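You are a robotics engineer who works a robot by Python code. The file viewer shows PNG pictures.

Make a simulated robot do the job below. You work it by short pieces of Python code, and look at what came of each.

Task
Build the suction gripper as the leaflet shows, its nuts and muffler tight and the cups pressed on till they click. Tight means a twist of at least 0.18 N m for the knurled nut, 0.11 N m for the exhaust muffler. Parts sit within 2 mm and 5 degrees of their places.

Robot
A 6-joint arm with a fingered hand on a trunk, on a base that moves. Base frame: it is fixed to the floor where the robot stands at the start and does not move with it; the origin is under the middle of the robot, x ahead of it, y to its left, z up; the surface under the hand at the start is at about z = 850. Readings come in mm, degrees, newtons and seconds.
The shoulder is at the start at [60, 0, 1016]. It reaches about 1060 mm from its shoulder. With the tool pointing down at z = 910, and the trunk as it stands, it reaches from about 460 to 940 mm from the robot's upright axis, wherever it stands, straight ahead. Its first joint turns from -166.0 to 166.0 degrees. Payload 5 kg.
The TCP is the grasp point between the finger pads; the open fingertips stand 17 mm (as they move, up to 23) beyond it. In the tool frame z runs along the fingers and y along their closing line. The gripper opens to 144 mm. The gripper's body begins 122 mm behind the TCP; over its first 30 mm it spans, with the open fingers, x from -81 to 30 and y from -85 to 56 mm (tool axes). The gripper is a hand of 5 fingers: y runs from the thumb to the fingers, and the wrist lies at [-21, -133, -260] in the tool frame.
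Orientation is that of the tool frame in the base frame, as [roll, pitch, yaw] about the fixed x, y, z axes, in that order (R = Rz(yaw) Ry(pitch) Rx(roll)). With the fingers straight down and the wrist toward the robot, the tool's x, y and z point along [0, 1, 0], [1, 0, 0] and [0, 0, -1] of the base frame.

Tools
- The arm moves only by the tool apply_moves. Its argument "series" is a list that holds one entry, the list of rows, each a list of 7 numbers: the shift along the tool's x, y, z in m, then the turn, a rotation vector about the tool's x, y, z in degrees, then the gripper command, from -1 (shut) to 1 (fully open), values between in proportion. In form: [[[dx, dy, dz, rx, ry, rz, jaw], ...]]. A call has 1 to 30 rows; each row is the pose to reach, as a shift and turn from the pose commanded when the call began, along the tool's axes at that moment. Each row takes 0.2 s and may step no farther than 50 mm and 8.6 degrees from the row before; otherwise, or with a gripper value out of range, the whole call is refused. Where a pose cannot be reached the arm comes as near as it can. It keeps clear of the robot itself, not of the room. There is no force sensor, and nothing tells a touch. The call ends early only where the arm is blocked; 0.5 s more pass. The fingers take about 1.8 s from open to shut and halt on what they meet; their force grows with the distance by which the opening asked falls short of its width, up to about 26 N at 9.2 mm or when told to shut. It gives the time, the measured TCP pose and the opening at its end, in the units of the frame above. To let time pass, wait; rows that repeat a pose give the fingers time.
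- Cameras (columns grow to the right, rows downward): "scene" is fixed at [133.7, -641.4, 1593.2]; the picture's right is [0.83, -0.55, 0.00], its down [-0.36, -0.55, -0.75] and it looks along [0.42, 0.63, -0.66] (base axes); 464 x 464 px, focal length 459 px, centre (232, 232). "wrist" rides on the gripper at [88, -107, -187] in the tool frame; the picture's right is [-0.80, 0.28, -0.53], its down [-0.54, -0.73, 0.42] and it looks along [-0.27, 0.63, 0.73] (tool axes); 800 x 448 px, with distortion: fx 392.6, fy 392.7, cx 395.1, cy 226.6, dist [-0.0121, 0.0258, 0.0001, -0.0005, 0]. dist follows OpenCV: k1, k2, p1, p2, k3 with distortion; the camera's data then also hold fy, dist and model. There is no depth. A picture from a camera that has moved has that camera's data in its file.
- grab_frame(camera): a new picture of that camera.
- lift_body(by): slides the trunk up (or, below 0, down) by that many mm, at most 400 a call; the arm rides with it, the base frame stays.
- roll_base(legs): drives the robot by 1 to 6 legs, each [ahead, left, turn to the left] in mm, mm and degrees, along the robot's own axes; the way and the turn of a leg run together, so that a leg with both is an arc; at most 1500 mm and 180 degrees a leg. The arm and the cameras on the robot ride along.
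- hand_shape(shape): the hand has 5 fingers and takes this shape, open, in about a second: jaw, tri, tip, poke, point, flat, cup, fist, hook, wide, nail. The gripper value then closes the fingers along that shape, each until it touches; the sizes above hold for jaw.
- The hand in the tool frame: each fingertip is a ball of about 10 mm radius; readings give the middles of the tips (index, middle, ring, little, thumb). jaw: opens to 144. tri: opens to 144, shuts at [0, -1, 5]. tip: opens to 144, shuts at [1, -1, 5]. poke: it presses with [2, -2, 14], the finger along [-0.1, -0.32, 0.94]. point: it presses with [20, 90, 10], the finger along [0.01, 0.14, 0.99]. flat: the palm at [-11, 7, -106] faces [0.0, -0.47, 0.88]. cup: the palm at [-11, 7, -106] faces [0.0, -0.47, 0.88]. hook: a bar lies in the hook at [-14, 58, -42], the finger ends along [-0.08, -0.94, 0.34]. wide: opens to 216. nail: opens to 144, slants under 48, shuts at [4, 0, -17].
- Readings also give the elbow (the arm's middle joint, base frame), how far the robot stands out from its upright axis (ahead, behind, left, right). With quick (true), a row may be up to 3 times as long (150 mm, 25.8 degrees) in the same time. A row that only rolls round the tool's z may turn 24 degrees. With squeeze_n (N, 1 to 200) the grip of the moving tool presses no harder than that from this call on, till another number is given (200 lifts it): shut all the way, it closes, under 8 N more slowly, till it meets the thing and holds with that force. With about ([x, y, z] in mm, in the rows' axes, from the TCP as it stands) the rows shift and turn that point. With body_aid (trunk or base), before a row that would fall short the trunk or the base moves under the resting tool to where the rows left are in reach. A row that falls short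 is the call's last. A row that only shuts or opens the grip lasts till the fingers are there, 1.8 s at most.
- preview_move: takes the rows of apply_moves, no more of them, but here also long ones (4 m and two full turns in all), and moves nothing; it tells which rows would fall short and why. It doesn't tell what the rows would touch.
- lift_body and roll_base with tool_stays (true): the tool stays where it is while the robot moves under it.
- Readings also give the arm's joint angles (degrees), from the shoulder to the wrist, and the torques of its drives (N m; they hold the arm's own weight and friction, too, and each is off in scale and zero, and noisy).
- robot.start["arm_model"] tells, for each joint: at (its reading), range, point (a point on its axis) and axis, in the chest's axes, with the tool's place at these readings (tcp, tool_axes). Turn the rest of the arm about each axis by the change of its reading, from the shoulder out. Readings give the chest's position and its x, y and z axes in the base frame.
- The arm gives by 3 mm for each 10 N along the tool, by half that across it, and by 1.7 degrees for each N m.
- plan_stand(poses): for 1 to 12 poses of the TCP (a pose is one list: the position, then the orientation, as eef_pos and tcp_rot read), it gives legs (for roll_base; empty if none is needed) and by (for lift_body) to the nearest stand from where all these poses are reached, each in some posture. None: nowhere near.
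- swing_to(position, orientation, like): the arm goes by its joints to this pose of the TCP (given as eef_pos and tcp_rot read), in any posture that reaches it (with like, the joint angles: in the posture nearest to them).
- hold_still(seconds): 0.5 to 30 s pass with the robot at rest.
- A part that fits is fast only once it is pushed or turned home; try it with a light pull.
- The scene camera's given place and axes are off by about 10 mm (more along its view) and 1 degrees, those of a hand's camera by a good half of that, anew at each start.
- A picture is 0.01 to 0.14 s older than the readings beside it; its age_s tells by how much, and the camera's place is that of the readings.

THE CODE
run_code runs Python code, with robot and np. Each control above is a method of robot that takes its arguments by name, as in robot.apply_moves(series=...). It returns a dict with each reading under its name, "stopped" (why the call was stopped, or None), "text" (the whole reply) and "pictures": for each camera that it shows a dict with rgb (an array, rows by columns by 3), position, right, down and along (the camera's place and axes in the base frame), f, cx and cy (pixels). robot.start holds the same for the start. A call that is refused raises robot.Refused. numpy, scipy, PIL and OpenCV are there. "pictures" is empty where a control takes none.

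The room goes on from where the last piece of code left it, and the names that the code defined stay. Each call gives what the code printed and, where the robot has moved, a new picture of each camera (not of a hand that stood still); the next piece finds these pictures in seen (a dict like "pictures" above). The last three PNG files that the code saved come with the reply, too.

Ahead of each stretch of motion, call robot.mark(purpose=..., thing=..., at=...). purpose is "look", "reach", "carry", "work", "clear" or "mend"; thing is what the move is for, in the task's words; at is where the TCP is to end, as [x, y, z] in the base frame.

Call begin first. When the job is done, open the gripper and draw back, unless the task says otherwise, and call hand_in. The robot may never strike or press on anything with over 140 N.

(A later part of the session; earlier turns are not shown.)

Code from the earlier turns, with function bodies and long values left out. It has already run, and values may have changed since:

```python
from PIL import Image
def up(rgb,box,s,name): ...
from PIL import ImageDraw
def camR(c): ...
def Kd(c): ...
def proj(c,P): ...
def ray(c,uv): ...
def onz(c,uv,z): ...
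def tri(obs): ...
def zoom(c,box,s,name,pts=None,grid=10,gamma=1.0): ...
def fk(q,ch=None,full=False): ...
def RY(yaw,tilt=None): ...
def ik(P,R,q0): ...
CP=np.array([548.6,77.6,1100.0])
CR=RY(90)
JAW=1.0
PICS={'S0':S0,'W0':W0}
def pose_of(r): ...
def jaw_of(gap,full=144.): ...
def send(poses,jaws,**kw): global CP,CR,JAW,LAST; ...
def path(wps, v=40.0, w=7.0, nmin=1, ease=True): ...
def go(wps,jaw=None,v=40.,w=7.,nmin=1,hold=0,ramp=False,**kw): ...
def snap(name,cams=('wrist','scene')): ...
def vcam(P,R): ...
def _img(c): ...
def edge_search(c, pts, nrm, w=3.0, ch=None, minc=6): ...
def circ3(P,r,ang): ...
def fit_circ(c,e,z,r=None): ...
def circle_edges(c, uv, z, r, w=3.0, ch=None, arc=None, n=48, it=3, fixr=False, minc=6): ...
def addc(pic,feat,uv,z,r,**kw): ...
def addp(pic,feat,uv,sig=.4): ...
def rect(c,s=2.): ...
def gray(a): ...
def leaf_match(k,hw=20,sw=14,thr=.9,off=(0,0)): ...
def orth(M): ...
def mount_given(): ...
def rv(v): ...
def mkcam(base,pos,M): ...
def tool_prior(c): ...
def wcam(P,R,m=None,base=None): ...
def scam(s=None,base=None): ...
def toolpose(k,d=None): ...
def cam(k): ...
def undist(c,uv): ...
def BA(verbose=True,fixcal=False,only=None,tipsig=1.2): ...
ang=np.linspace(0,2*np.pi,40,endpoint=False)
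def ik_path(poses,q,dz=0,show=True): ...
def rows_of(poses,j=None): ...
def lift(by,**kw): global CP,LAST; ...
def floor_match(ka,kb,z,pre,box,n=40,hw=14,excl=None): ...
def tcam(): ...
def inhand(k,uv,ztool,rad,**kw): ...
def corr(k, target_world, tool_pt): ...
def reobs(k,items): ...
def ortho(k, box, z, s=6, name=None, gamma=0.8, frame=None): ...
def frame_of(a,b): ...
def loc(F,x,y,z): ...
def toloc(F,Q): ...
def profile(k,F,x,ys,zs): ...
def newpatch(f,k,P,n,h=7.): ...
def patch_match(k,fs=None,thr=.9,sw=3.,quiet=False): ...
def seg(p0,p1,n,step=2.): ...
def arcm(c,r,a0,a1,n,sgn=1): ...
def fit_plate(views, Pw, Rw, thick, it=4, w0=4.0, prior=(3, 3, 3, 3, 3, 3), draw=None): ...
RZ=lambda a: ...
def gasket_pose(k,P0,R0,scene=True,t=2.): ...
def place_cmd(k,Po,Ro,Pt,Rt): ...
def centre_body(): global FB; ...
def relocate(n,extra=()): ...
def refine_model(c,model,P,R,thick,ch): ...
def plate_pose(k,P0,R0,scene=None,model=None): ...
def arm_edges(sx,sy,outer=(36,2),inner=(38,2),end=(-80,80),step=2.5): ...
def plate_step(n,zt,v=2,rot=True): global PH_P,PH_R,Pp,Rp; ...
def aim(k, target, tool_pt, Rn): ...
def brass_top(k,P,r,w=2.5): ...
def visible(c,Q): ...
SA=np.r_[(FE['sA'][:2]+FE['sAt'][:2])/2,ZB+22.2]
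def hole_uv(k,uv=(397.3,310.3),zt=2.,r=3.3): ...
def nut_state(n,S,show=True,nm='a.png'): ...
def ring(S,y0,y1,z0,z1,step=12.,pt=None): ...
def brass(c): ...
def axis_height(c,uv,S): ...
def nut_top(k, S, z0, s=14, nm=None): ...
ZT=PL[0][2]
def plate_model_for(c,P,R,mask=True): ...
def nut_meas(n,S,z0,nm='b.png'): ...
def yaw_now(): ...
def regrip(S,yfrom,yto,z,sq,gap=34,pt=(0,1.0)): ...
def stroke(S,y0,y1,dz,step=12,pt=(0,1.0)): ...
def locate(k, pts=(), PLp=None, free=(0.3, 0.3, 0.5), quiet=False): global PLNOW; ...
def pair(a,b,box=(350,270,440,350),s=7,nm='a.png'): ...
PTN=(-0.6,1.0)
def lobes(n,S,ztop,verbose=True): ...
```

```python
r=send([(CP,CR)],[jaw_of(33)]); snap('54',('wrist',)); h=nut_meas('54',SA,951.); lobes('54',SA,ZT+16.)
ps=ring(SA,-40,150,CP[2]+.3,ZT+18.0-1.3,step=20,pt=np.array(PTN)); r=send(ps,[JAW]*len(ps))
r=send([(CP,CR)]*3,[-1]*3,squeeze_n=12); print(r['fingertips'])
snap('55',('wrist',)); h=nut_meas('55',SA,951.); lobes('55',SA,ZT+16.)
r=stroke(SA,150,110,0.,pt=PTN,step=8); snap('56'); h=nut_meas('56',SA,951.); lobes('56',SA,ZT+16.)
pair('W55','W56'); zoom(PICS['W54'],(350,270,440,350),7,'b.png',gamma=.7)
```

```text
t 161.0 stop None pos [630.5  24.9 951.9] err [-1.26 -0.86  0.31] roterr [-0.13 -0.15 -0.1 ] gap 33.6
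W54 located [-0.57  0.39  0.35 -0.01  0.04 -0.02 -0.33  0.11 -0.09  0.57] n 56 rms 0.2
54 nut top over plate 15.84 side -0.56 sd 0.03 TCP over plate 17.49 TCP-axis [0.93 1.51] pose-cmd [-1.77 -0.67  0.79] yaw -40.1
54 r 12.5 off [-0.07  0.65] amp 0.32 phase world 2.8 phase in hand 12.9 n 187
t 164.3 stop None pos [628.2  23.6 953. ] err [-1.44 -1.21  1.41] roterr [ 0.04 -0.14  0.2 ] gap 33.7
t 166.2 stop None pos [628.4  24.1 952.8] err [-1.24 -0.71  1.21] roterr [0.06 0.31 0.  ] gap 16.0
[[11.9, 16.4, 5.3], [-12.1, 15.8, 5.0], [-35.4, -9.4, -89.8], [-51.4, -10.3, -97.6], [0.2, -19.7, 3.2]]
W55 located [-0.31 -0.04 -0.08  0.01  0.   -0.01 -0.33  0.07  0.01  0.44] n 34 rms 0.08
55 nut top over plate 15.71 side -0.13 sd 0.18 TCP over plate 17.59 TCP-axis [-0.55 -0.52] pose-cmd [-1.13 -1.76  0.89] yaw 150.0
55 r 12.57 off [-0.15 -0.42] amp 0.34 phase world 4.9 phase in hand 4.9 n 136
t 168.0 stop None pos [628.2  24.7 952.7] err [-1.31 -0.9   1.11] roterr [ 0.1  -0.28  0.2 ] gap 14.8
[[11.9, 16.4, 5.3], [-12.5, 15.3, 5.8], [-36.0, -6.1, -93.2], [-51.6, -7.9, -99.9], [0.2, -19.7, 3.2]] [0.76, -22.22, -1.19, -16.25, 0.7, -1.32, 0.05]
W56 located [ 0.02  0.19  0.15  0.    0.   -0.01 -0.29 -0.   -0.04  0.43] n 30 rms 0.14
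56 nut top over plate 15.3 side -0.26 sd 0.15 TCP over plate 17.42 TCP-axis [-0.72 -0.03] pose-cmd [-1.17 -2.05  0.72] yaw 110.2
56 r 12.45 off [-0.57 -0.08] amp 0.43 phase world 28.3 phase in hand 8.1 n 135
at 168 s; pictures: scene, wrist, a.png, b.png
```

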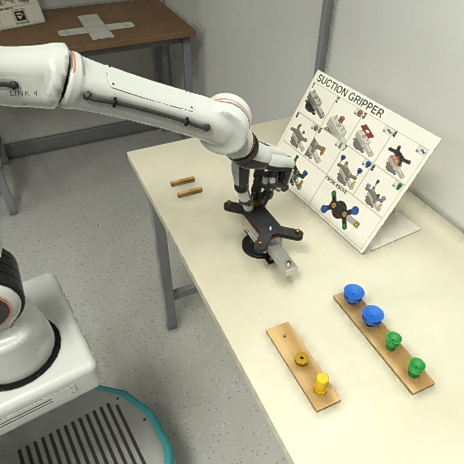

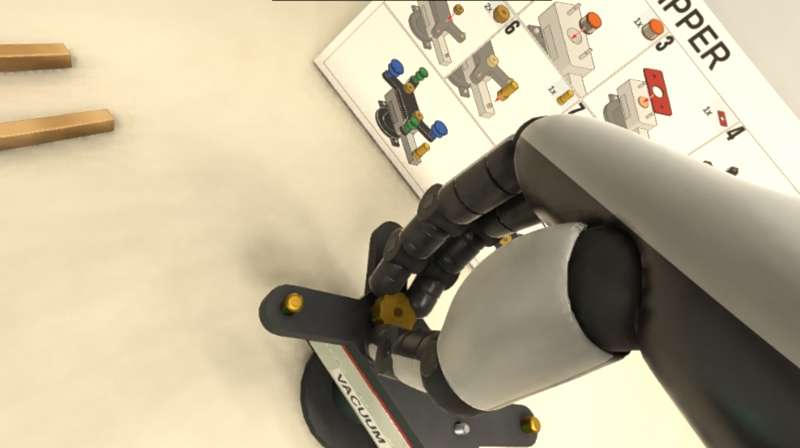

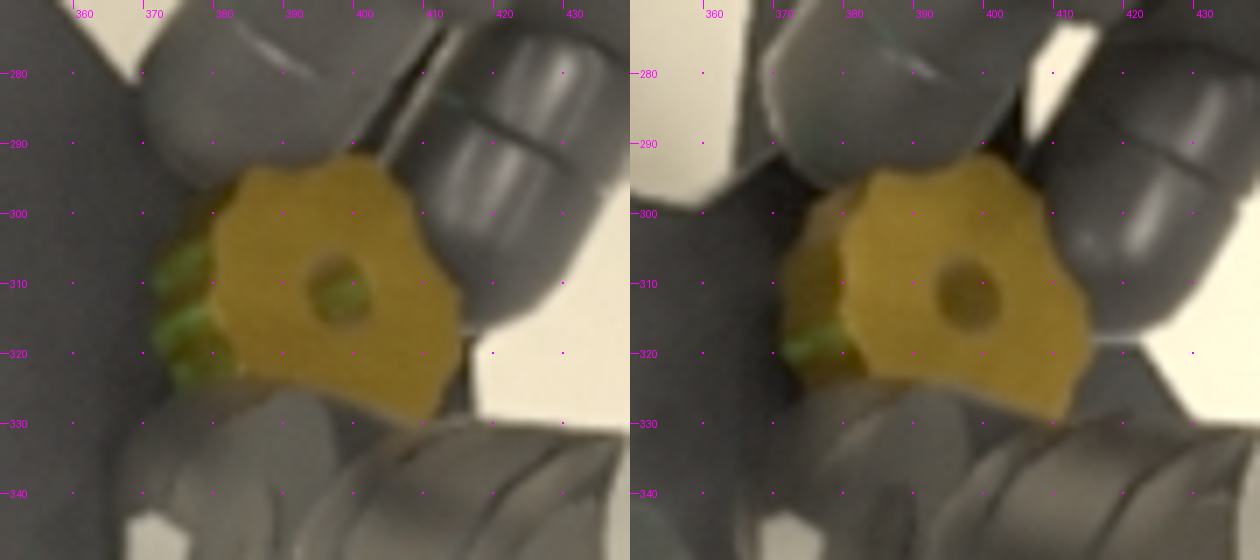

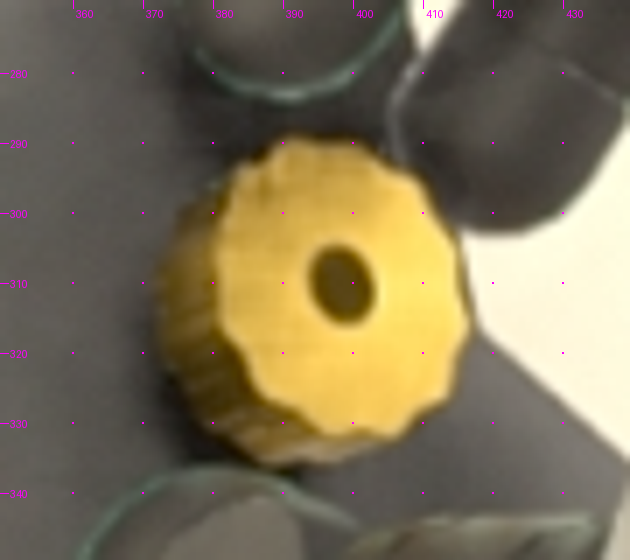

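```python
NN=[57]
def nxt(): NN[0]+=1; return str(NN[0])
def turn_watch(S,y,yend,ph0,ztop,step=45,pt=PTN):
    prev=None
    while y>yend+1:
        y1=max(y-step,yend); r=stroke(S,y,y1,0.,pt=pt,step=12); n=nxt(); snap(n,('wrist',)); nut_meas(n,S,ZT+ztop); w,ih=lobes(n,S,ZT+ztop)
        lag=(ih-ph0+8)%30-8; print('   >>> yaw',y1,'extra lag',round(lag,1)); y=y1; ph0=ih
        if abs(lag)>5.5: break
    return y,ph0,n
y,ph,n=turn_watch(SA,110,-40,8.1,15.4)
pair('W56','W'+n)
```

```text
t 169.7 stop None pos [629.7  24.7 953. ] err [-0.3  -1.64  1.41] roterr [ 0.05 -0.36 -0.1 ] gap 15.8
[[13.5, 14.7, 5.6], [-12.4, 14.6, 6.6], [-36.0, -6.1, -93.2], [-51.6, -7.9, -99.9], [0.2, -19.7, 3.2]] [-0.38, -21.36, -0.46, -16.57, -0.82, -1.31, 0.11]
W58 located [-0.46 -0.3  -0.22 -0.02  0.   -0.01 -0.29  0.1   0.07  0.43] n 41 rms 0.13
58 nut top over plate 15.58 side -0.06 sd 0.09 TCP over plate 17.56 TCP-axis [-0.29  0.39] pose-cmd [-1.24 -2.38  0.86] yaw 64.9
58 r 12.41 off [-0.31  0.01] amp 0.37 phase world 14.8 phase in hand 9.9 n 128
   >>> yaw 65 extra lag 1.8
t 171.2 stop None pos [629.8  25.4 953.2] err [-1.08 -1.12  1.61] roterr [ 0.16 -0.15  0.1 ] gap 15.4
[[13.5, 14.7, 5.6], [-13.1, 16.8, 3.9], [-36.0, -6.1, -93.2], [-51.6, -7.9, -99.9], [0.2, -19.7, 3.2]] [-1.45, -25.51, -0.17, -14.98, -1.81, -0.65, 0.08]
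W59 located [-0.06 -0.48  0.42 -0.01  0.   -0.01 -0.29  0.02  0.1   0.55] n 37 rms 0.14
59 nut top over plate 16.33 side 0.17 sd 0.45 TCP over plate 17.93 TCP-axis [0.1  0.62] pose-cmd [-1.72 -2.33  1.23] yaw 20.1
59 r 12.37 off [-0.25 -0.1 ] amp 0.47 phase world 29.2 phase in hand 9.1 n 128
   >>> yaw 20 extra lag -0.8
t 172.8 stop None pos [630.1  25.1 953.2] err [-1.52 -0.93  1.61] roterr [-0.14  0.18  0.1 ] gap 14.7
[[13.4, 16.6, 4.9], [-13.3, 14.9, 4.8], [-36.0, -6.1, -93.2], [-51.6, -7.9, -99.9], [0.2, -19.7, 3.2]] [-1.1, -29.49, -0.79, -14.4, -1.66, -0.18, 0.12]
W60 located [-0.93 -0.5  -0.08  0.01  0.03 -0.01 -0.3   0.14  0.1   0.48] n 52 rms 0.19
60 nut top over plate 15.43 side 0.06 sd 0.02 TCP over plate 17.36 TCP-axis [0.37 0.24] pose-cmd [-2.2  -2.22  0.66] yaw -24.9
60 r 12.4 off [0.11 0.15] amp 0.36 phase world 13.8 phase in hand 8.8 n 156
   >>> yaw -25 extra lag -0.4
t 173.7 stop None pos [629.8  24.5 953.5] err [-1.96 -1.26  1.91] roterr [-0.02  0.28 -0.3 ] gap 15.8
[[11.3, 15.7, 5.2], [-13.3, 14.9, 4.8], [-36.0, -6.1, -93.2], [-51.6, -7.9, -99.9], [0.2, -19.7, 3.2]] [-0.66, -31.91, -0.47, -14.39, -1.28, 0.04, 0.04]
W61 located [-0.92 -0.44 -0.67  0.02  0.03 -0.02 -0.32  0.14  0.09  0.55] n 57 rms 0.21
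61 nut top over plate 15.47 side -0.07 sd 0.06 TCP over plate 17.51 TCP-axis [0.13 0.08] pose-cmd [-2.57 -2.1   0.81] yaw -40.3
61 r 12.4 off [0.02 0.12] amp 0.35 phase world 30.0 phase in hand 10.3 n 134
   >>> yaw -40 extra lag 1.5
at 174 s; pictures: scene, wrist, a.png
```

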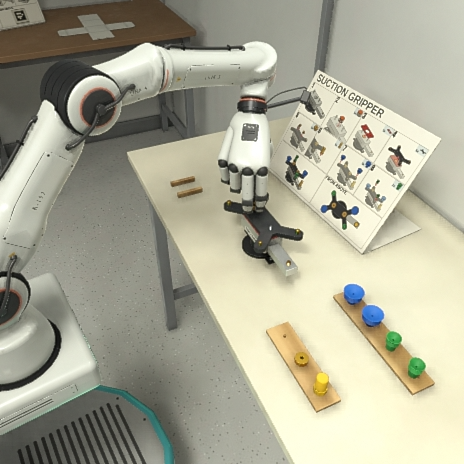

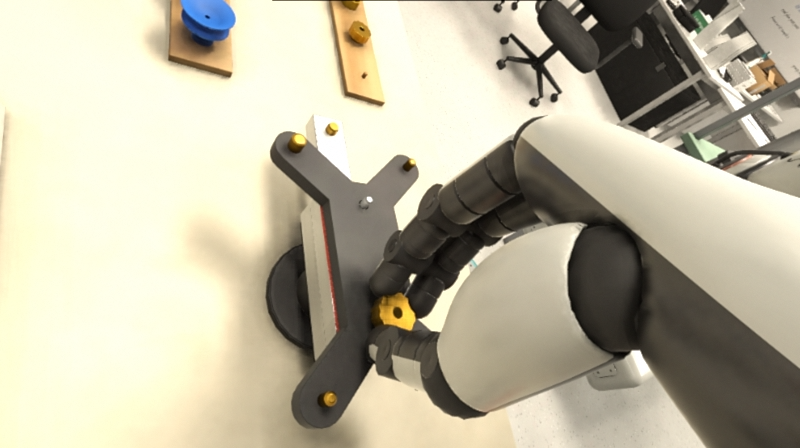

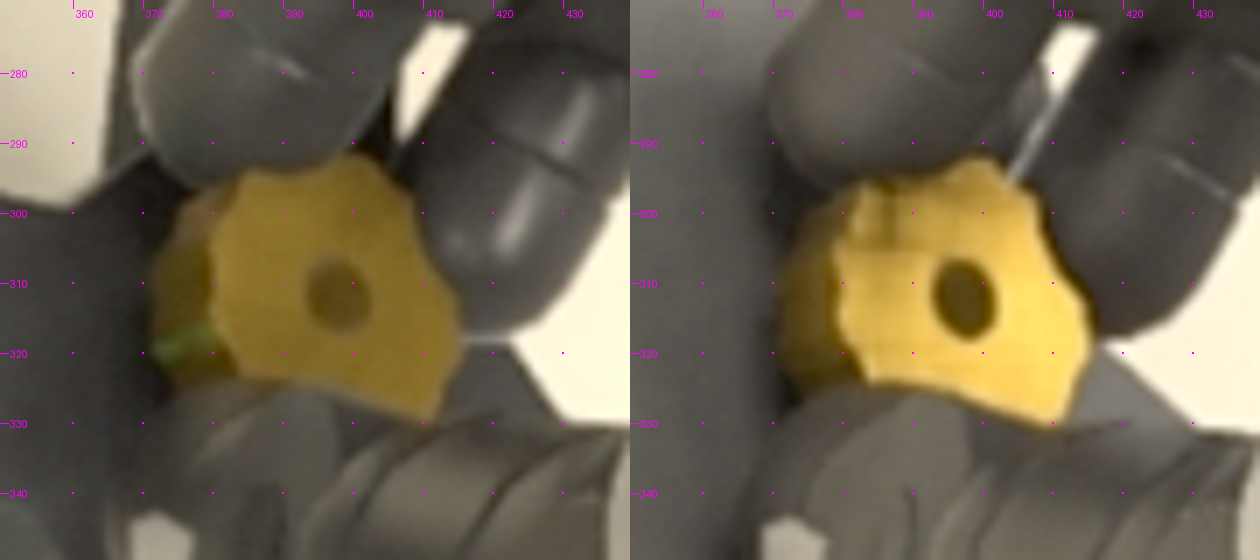

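```python
r=regrip(SA,-40,185,ZT+17.6-1.2,12,pt=PTN,gap=33); n0=nxt(); snap(n0,('wrist',)); h=nut_meas(n0,SA,ZT+15.3); w,ph=lobes(n0,SA,ZT+15.3)
y,ph,n=turn_watch(SA,185,-40,(ph+4)%30,15.1,step=75)
pair('W'+n0,'W'+n)
```

```text
t 175.9 stop None pos [629.7  24.5 953.4] err [-2.06 -1.26  1.81] roterr [ 0.12  0.29 -0.2 ] gap 33.9
t 179.7 stop None pos [628.9  22.1 951.9] err [-1.25 -2.23  0.61] roterr [ 0.04 -0.4   0.1 ] gap 34.2
t 182.6 stop None pos [628.7  21.9 951.5] err [-1.45 -2.43  0.21] roterr [ 0.09  0.11 -0.3 ] gap 14.2
[[12.4, 13.5, 4.5], [-12.8, 14.0, 4.9], [-35.6, -7.6, -93.0], [-52.4, -7.9, -99.9], [0.3, -16.6, 2.7]]
W62 located [-0.88 -0.05  1.08 -0.01  0.   -0.02 -0.31  0.14  0.01  0.56] n 34 rms 0.1
62 nut top over plate 16.11 side -0.46 sd 0.41 TCP over plate 17.33 TCP-axis [-0.62 -2.23] pose-cmd [-1.71 -2.98  0.93] yaw -175.3
62 r 12.92 off [ 0.36 -0.84] amp 0.58 phase world 0.3 phase in hand 25.6 n 62
t 184.5 stop None pos [626.6  23.9 952.3] err [-2.91 -1.7   1.01] roterr [-0.   0.   0.1] gap 13.5
[[13.1, 12.4, 5.0], [-12.6, 13.0, 5.2], [-36.2, -5.6, -93.4], [-52.2, -7.5, -99.9], [0.3, -16.6, 2.7]] [-1.07, -22.43, -0.61, -17.48, 1.25, -1.05, 0.2]
W63 located [ 0.54  0.55  0.05  0.   -0.   -0.   -0.23 -0.11 -0.11  0.24] n 30 rms 0.12
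63 nut top over plate 15.0 side -0.4 sd 0.2 TCP over plate 16.93 TCP-axis [-1.56  0.16] pose-cmd [-2.02 -1.86  0.53] yaw 110.1
63 r 12.69 off [-0.16 -0.48] amp 0.24 phase world 2.2 phase in hand 12.2 n 86
   >>> yaw 110 extra lag 12.6
at 184 s; pictures: scene, wrist, a.png
```

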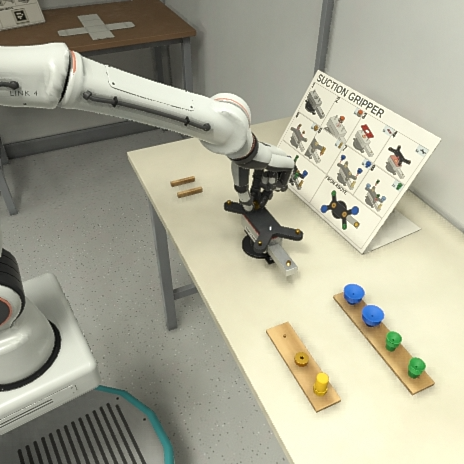

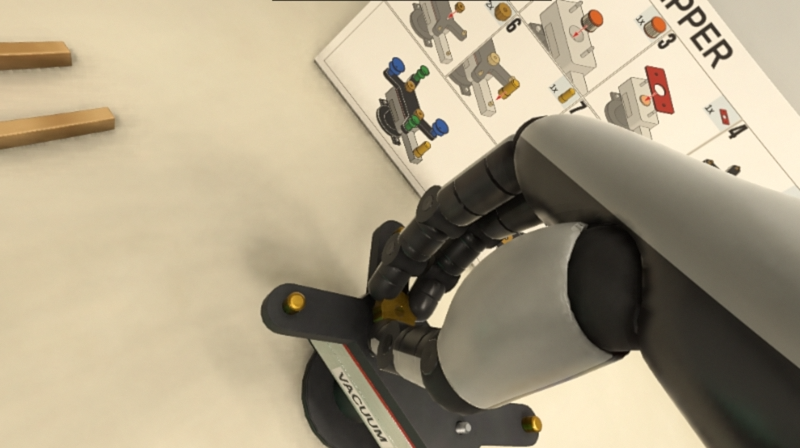

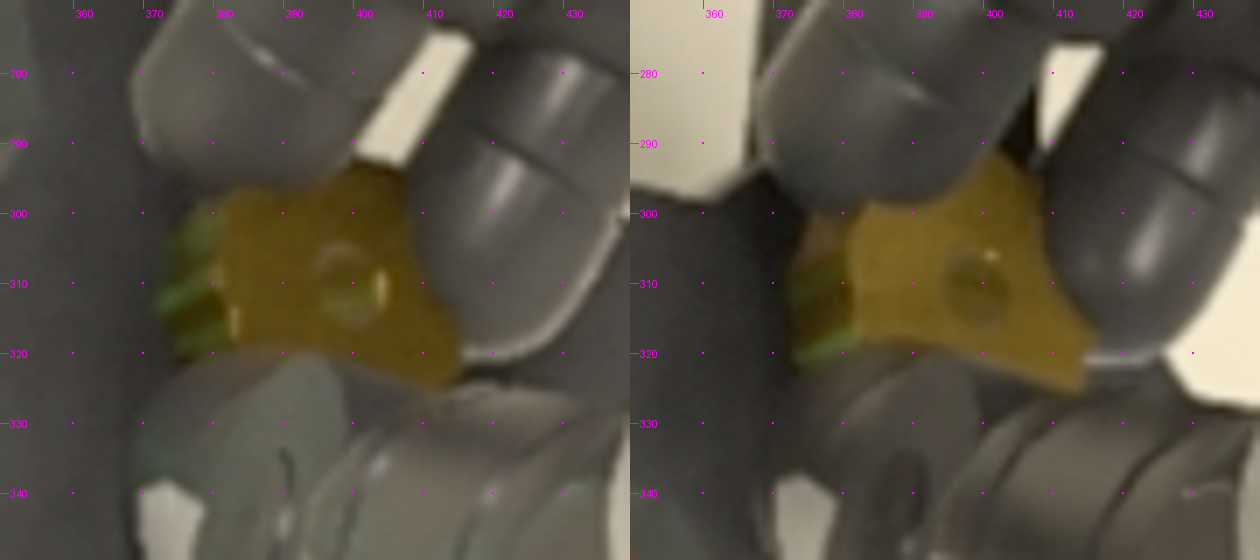

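```python
r=stroke(SA,110,95,0.,pt=PTN,step=6); n1=nxt(); snap(n1,('wrist',)); nut_meas(n1,SA,ZT+15); lobes(n1,SA,ZT+15)
def tops(ns,S,z,nm='a.png',s=14):
    ims=[]
    for n in ns:
        im=ortho('W'+n,(-20,20,-20,20),z,s,None,gamma=.6,frame=[S[0],S[1],0]); d=ImageDraw.Draw(im)
        for a in np.radians(np.arange(0,360,30)):
            d.line([20*s-15*s*np.sin(a),20*s-15*s*np.cos(a),20*s-17*s*np.sin(a),20*s-17*s*np.cos(a)],fill=(255,0,0))
        d.text((40,20),n,fill=(255,255,0)); ims.append(np.array(im))
    Image.fromarray(np.hstack(ims)).save(nm)
tops(['62','63',n1],SA,ZT+15); pair('W63','W'+n1,nm='b.png')
```

```text
t 185.6 stop None pos [628.3  24.2 952.1] err [-1.31 -1.69  0.81] roterr [ 0.32 -0.27 -0.1 ] gap 11.5
[[13.1, 12.4, 5.0], [-13.2, 13.2, 4.3], [-36.2, -5.6, -93.4], [-52.2, -7.5, -99.9], [0.0, -16.7, 3.1]] [-0.59, -20.73, -0.34, -17.29, 0.62, -1.88, 0.15]
W64 located [-0.69  0.23  0.05 -0.   -0.01 -0.01 -0.23  0.12 -0.05  0.33] n 40 rms 0.1
64 nut top over plate 14.7 side -0.29 sd 0.15 TCP over plate 16.87 TCP-axis [-1.31  0.62] pose-cmd [-1.87 -1.69  0.47] yaw 94.9
64 r 12.72 off [ 0.13 -0.24] amp 0.25 phase world 20.6 phase in hand 15.7 n 83
at 186 s; pictures: scene, wrist, a.png, b.png
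```

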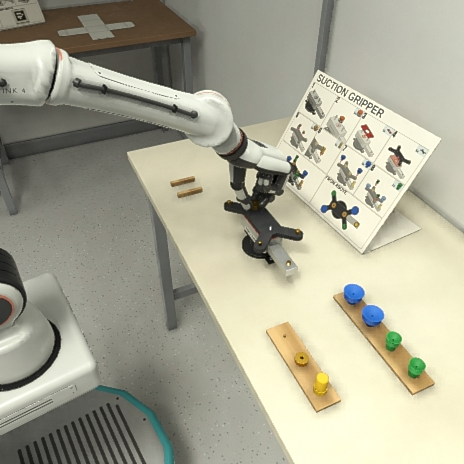

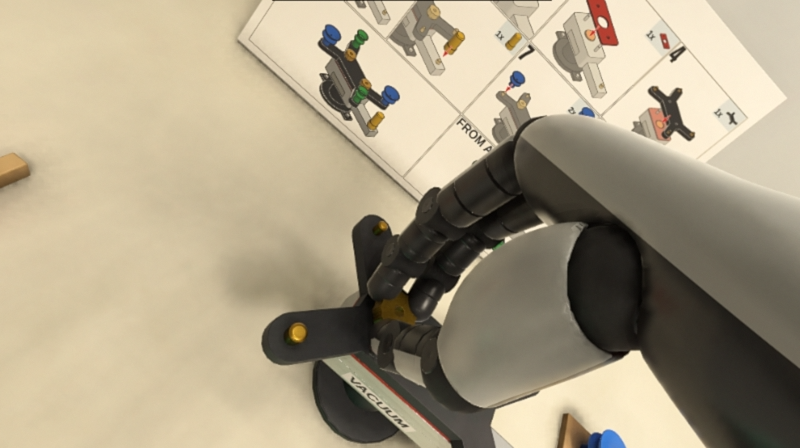

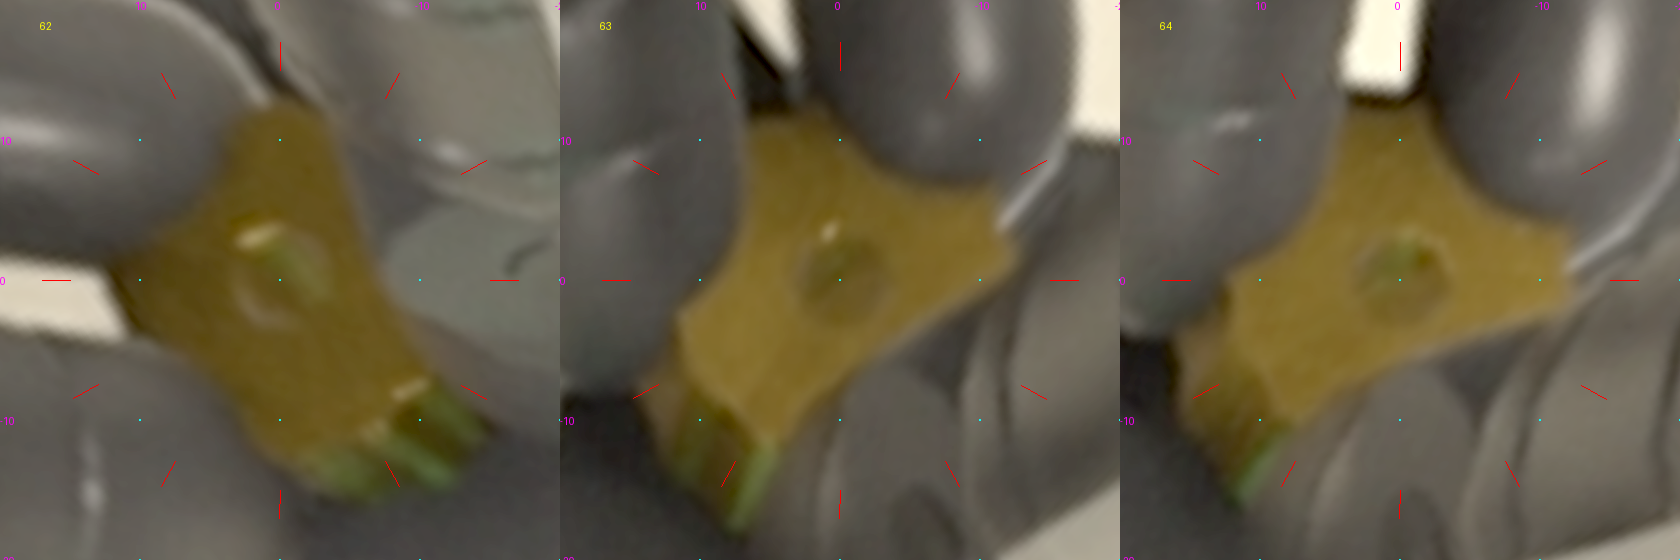

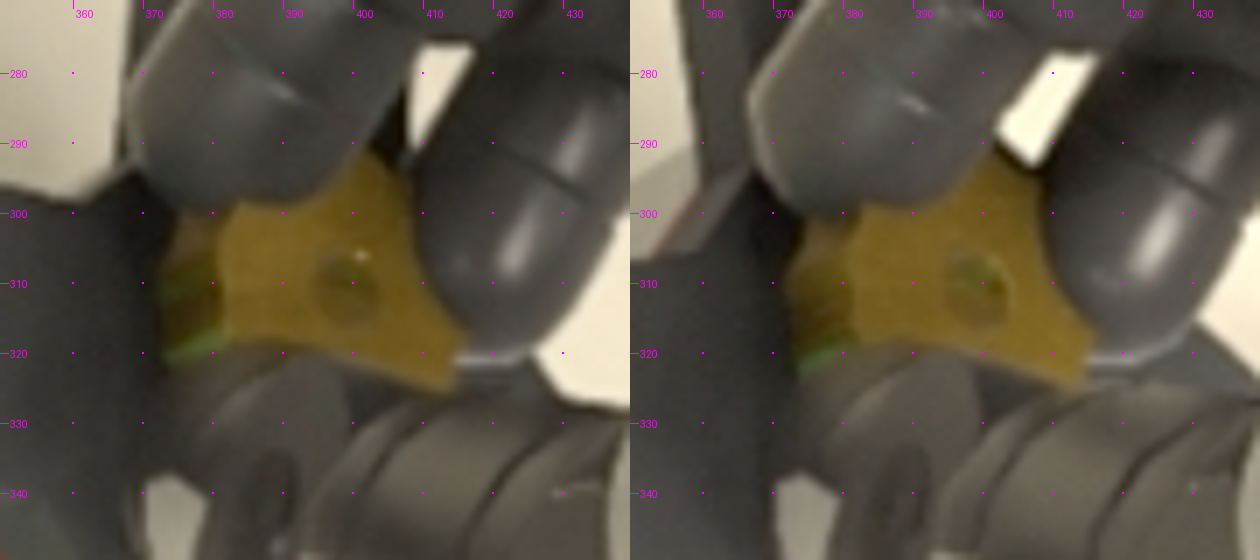

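```python
y,ph,n=turn_watch(SA,95,-40,15.7,14.7,step=45)
pair('W64','W'+n)
```

```text
t 187.2 stop None pos [628.7  26.6 952.2] err [-1.58  0.12  0.91] roterr [-0.06 -0.08  0.  ] gap 11.4
[[11.4, 13.3, 4.6], [-13.2, 13.2, 4.3], [-36.2, -5.6, -93.4], [-52.2, -7.5, -99.9], [1.8, -17.5, 4.4]] [0.06, -22.32, -0.27, -16.44, -2.04, -1.07, 0.12]
W65 located [-0.18 -0.28  0.31 -0.02 -0.01 -0.01 -0.31  0.04  0.07  0.3 ] n 50 rms 0.15
65 nut top over plate 14.82 side -0.32 sd 0.11 TCP over plate 17.49 TCP-axis [-0.47  1.22] pose-cmd [-1.69 -1.69  1.09] yaw 50.0
65 r 12.4 off [-0.11 -0.15] amp 0.41 phase world 27.0 phase in hand 7.0 n 72
   >>> yaw 50 extra lag 21.3
at 187 s; pictures: scene, wrist, a.png
```

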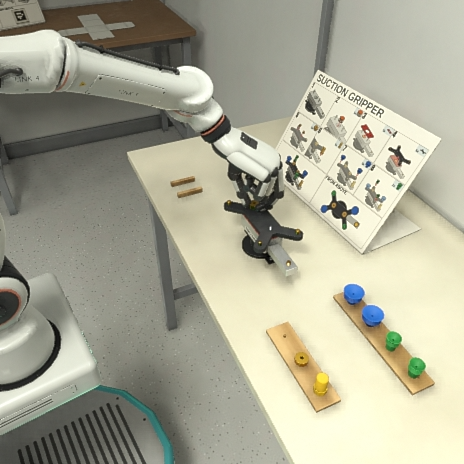

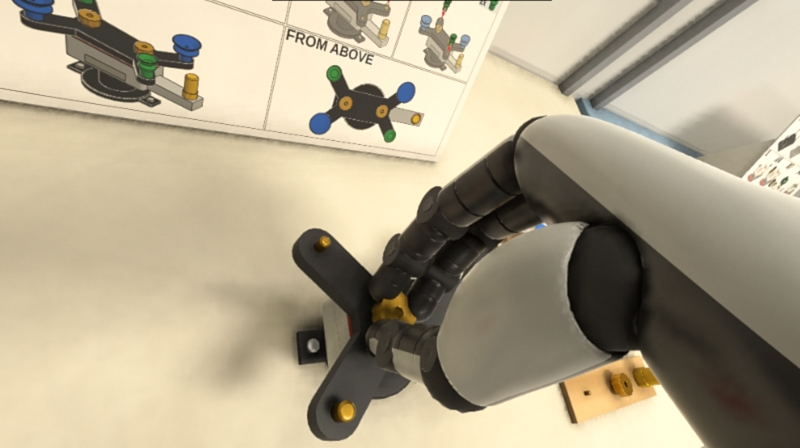

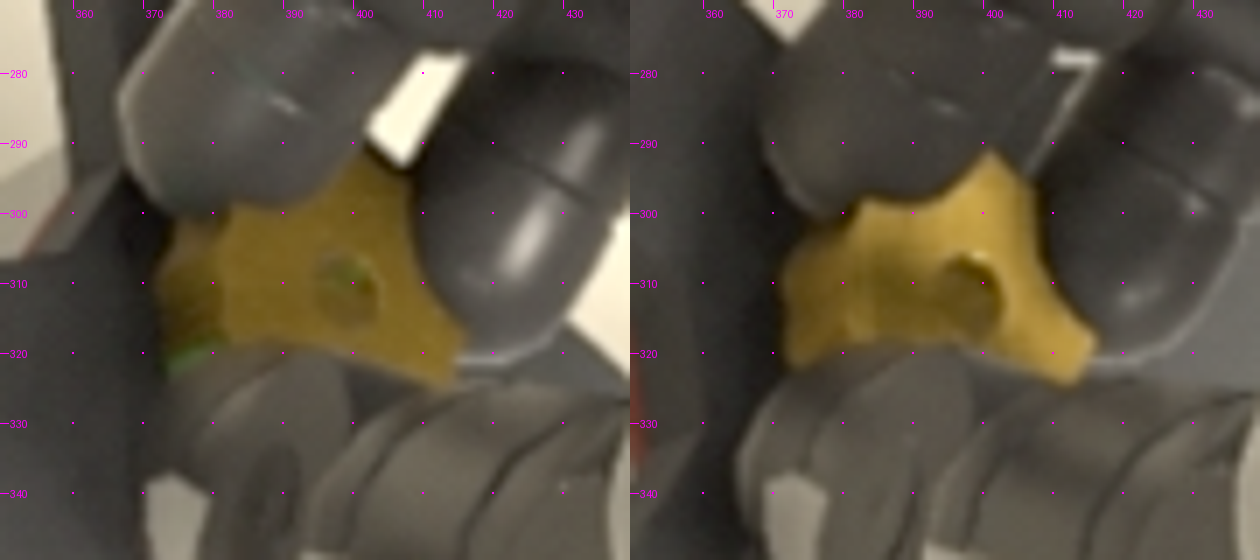

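```python
ns=[n]
for y0,y1 in((50,5),(5,-40)):
    r=stroke(SA,y0,y1,0.,pt=PTN); n=nxt(); snap(n,('wrist',)); nut_meas(n,SA,ZT+14.6); lobes(n,SA,ZT+14.6); ns.append(n)
Image.fromarray(np.hstack([np.array(zoom(PICS['W'+k],(355,272,435,350),7,'/tmp/x.jpg',gamma=.7)) for k in ns])).save('a.png')
```

```text
t 189.1 stop None pos [630.2  25.4 952.7] err [-0.97 -1.02  1.41] roterr [ 0.02 -0.2  -0.1 ] gap 11.4
[[12.6, 13.0, 4.7], [-12.6, 13.9, 4.3], [-36.2, -5.6, -93.4], [-52.2, -7.5, -99.9], [-0.4, -17.7, 3.9]] [-0.32, -26.9, -0.29, -14.35, -2.56, -0.58, 0.16]
W66 located [-0.33 -0.52  0.15  0.    0.01 -0.01 -0.22  0.08  0.1   0.15] n 34 rms 0.19
66 nut top over plate 14.73 side -0.06 sd 0.13 TCP over plate 17.4 TCP-axis [0.57 0.86] pose-cmd [-1.54 -1.99  1.  ] yaw 5.0
66 r 12.5 off [-0.13 -0.04] amp 0.34 phase world 15.6 phase in hand 10.6 n 99
t 190.5 stop None pos [631.5  24.5 953.2] err [-0.26 -1.26  1.91] roterr [-0.28 -0.02  0.1 ] gap 10.8
[[12.6, 13.0, 4.7], [-12.7, 14.1, 5.5], [-36.2, -5.6, -93.4], [-52.2, -7.5, -99.9], [-0.4, -17.7, 3.9]] [1.18, -31.5, -0.4, -12.66, -2.11, -0.1, 0.13]
W67 located [-1.22 -0.17 -0.24  0.01  0.02 -0.01 -0.3   0.15  0.04  0.32] n 57 rms 0.19
67 nut top over plate 14.51 side -0.11 sd 0.04 TCP over plate 17.43 TCP-axis [1.38 0.62] pose-cmd [-1.33 -1.56  1.03] yaw -39.9
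67 r 12.4 off [0.13 0.28] amp 0.32 phase world 2.2 phase in hand 12.1 n 88
at 190 s; pictures: scene, wrist, a.png
```

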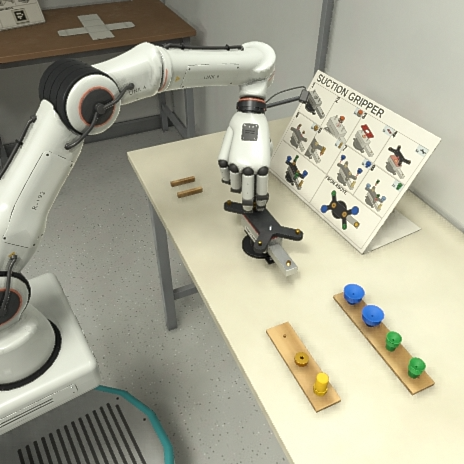

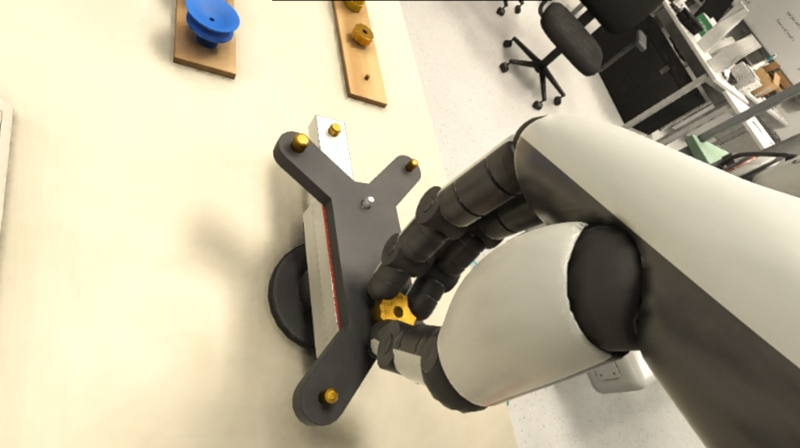

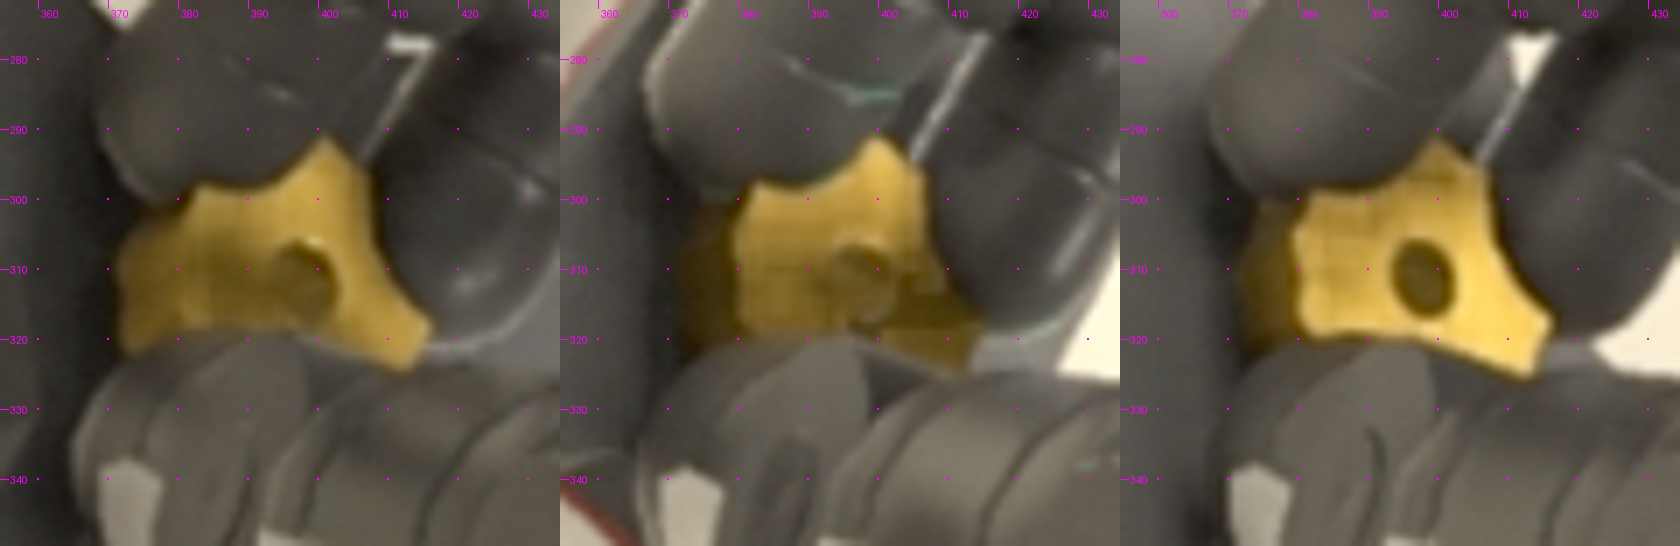

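```python
N2=onz(cam('S0'),(301.3,357.3),873.3)[0]; print(N2)
ims=[]
for k in('W67','W65','W53'):
    c=cam(k); uv=proj(c,N2-[0,0,6])[0]
    ims.append(np.array(zoom(c,(int(uv[0])-22,int(uv[1])-22,int(uv[0])+22,int(uv[1])+22),13,'/tmp/x.jpg',gamma=.8,pts=None if k=='W53' else np.vstack([proj(c,circ3(N2-[0,0,h],r_,ang[::2])) for h,r_ in((0,12.6),(10,12.6),(16,7))]))))
Image.fromarray(np.hstack(ims)).save('a.png')
zoom(PICS['W65'],(550,345,670,430),10,'b.png',gamma=.9)
zoom(PICS['W67'],(320,0,400,115),10,'c.png',gamma=.9)
```

```text
[ 499.57 -321.11  873.3 ]
at 190 s; pictures: a.png, b.png, c.png
```

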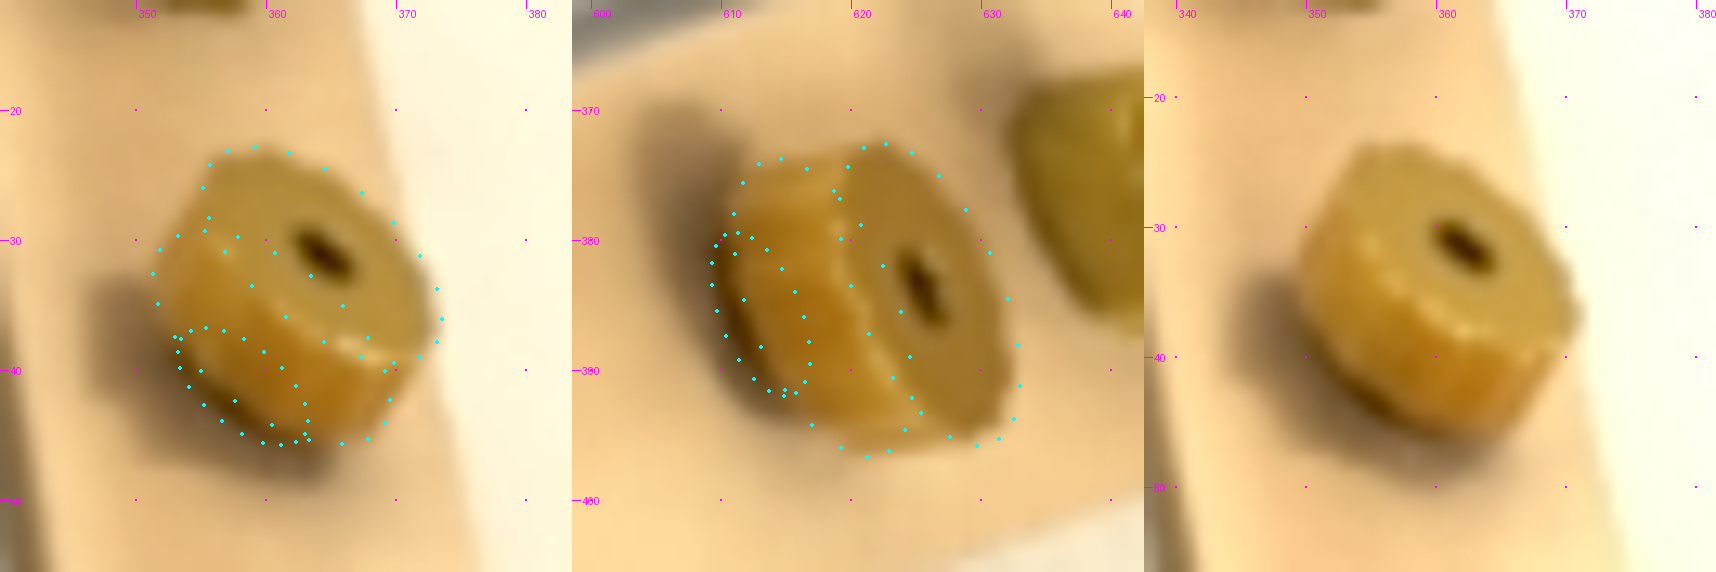

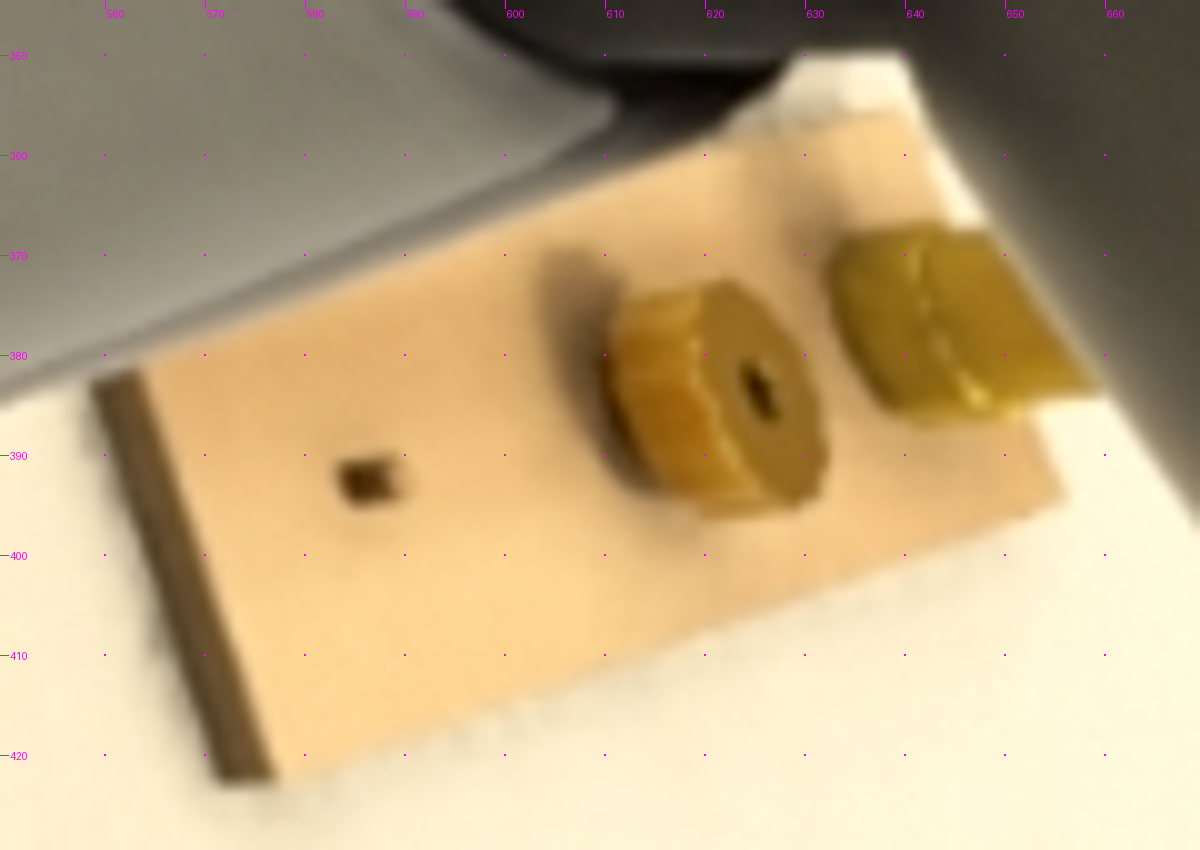

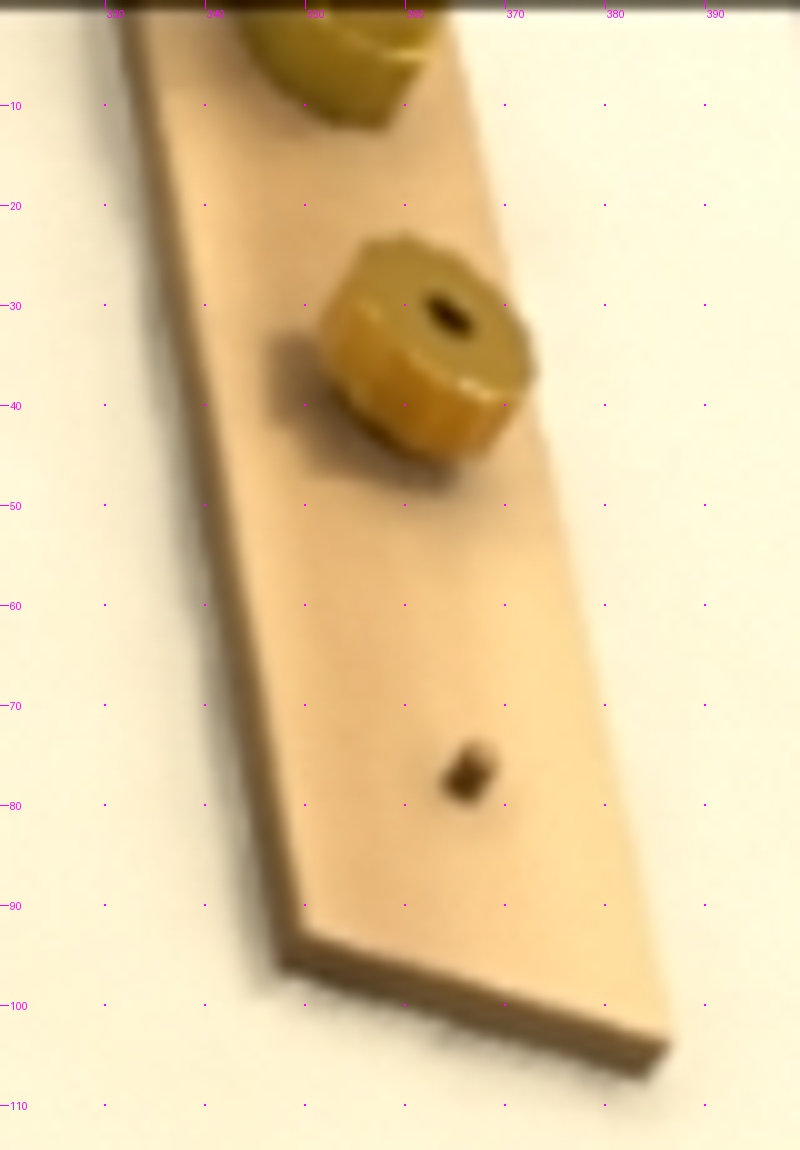

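```python
r=send([(CP,CR)],[jaw_of(33)]); n0=nxt(); snap(n0); nut_meas(n0,SA,ZT+14.6); lobes(n0,SA,ZT+14.6)
zoom(PICS['W'+n0],(350,270,440,350),7,'b.png',gamma=.7)
ps=ring(SA,-40,160,CP[2]+.3,ZT+17.6-1.0,step=20,pt=np.array(PTN)); r=send(ps,[JAW]*len(ps))
r=send([(CP,CR)]*3,[-1]*3,squeeze_n=10); print(r['fingertips'])
n1=nxt(); snap(n1,('wrist',)); nut_meas(n1,SA,ZT+14.6); w,ph=lobes(n1,SA,ZT+14.6)
y,ph,n=turn_watch(SA,160,-40,(ph+3)%30,14.5,step=45)
pair('W'+n1,'W'+n)
```

```text
t 192.1 stop None pos [631.4  23.1 952.5] err [-0.36 -2.66  1.21] roterr [-0.29  0.12  0.2 ] gap 34.1
W68 located [-0.12  0.17  0.47 -0.01  0.03 -0.01 -0.33  0.03 -0.04  0.3 ] n 56 rms 0.23
68 nut top over plate 14.65 side -0.06 sd 0.05 TCP over plate 17.49 TCP-axis [ 1.39 -0.16] pose-cmd [-1.31 -2.34  1.09] yaw -39.8
68 r 12.52 off [-0.06  0.03] amp 0.32 phase world 3.5 phase in hand 13.3 n 168
t 195.5 stop None pos [630.1  23.2 953.7] err [ 0.35 -1.44  2.21] roterr [-0.01 -0.32  0.2 ] gap 34.5
t 197.2 stop None pos [629.5  25.2 957.2] err [-0.25  0.56  5.71] roterr [ 0.41 -0.04 -0.  ] gap 1.4
[[14.7, 16.1, 9.0], [-11.8, 16.6, 9.3], [-35.2, -9.4, -78.6], [-52.4, -12.2, -88.2], [-0.6, -24.6, 5.2]]
W69 located [-0.06 -0.21 -0.11  0.01  0.   -0.01 -0.31  0.01  0.05  0.5 ] n 33 rms 0.09
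69 nut top over plate 14.42 side -0.5 sd 0.46 TCP over plate 21.56 TCP-axis [1.17 0.76] pose-cmd [ 0.48 -0.31  4.96] yaw 160.0
69 r 12.61 off [ 0.01 -0.13] amp 0.39 phase world 3.6 phase in hand 23.7 n 130
t 198.7 stop None pos [628.9  20.8 954.4] err [-0.6  -4.7   2.91] roterr [ 0.13 -0.27 -0.1 ] gap 0.2
[[15.2, 12.2, 8.8], [-12.5, 5.7, 6.3], [-34.9, -9.0, -89.4], [-50.7, -8.6, -96.8], [-5.1, -14.9, 5.3]] [-3.85, -19.58, -0.35, -13.84, 2.04, 0.99, 0.52]
W70 located [-0.1  -0.42  0.02 -0.    0.   -0.   -0.27  0.02  0.09  0.07] n 29 rms 0.16
70 nut top over plate 15.2 side 0.06 sd 0.33 TCP over plate 18.98 TCP-axis [ 0.17 -3.76] pose-cmd [-0.27 -5.68  2.38] yaw 115.0
70 r 13.1 off [ 0.1  -0.57] amp 0.32 phase world 0.3 phase in hand 5.3 n 58
   >>> yaw 115 extra lag 8.7
at 199 s; pictures: scene, wrist, b.png, a.png
```

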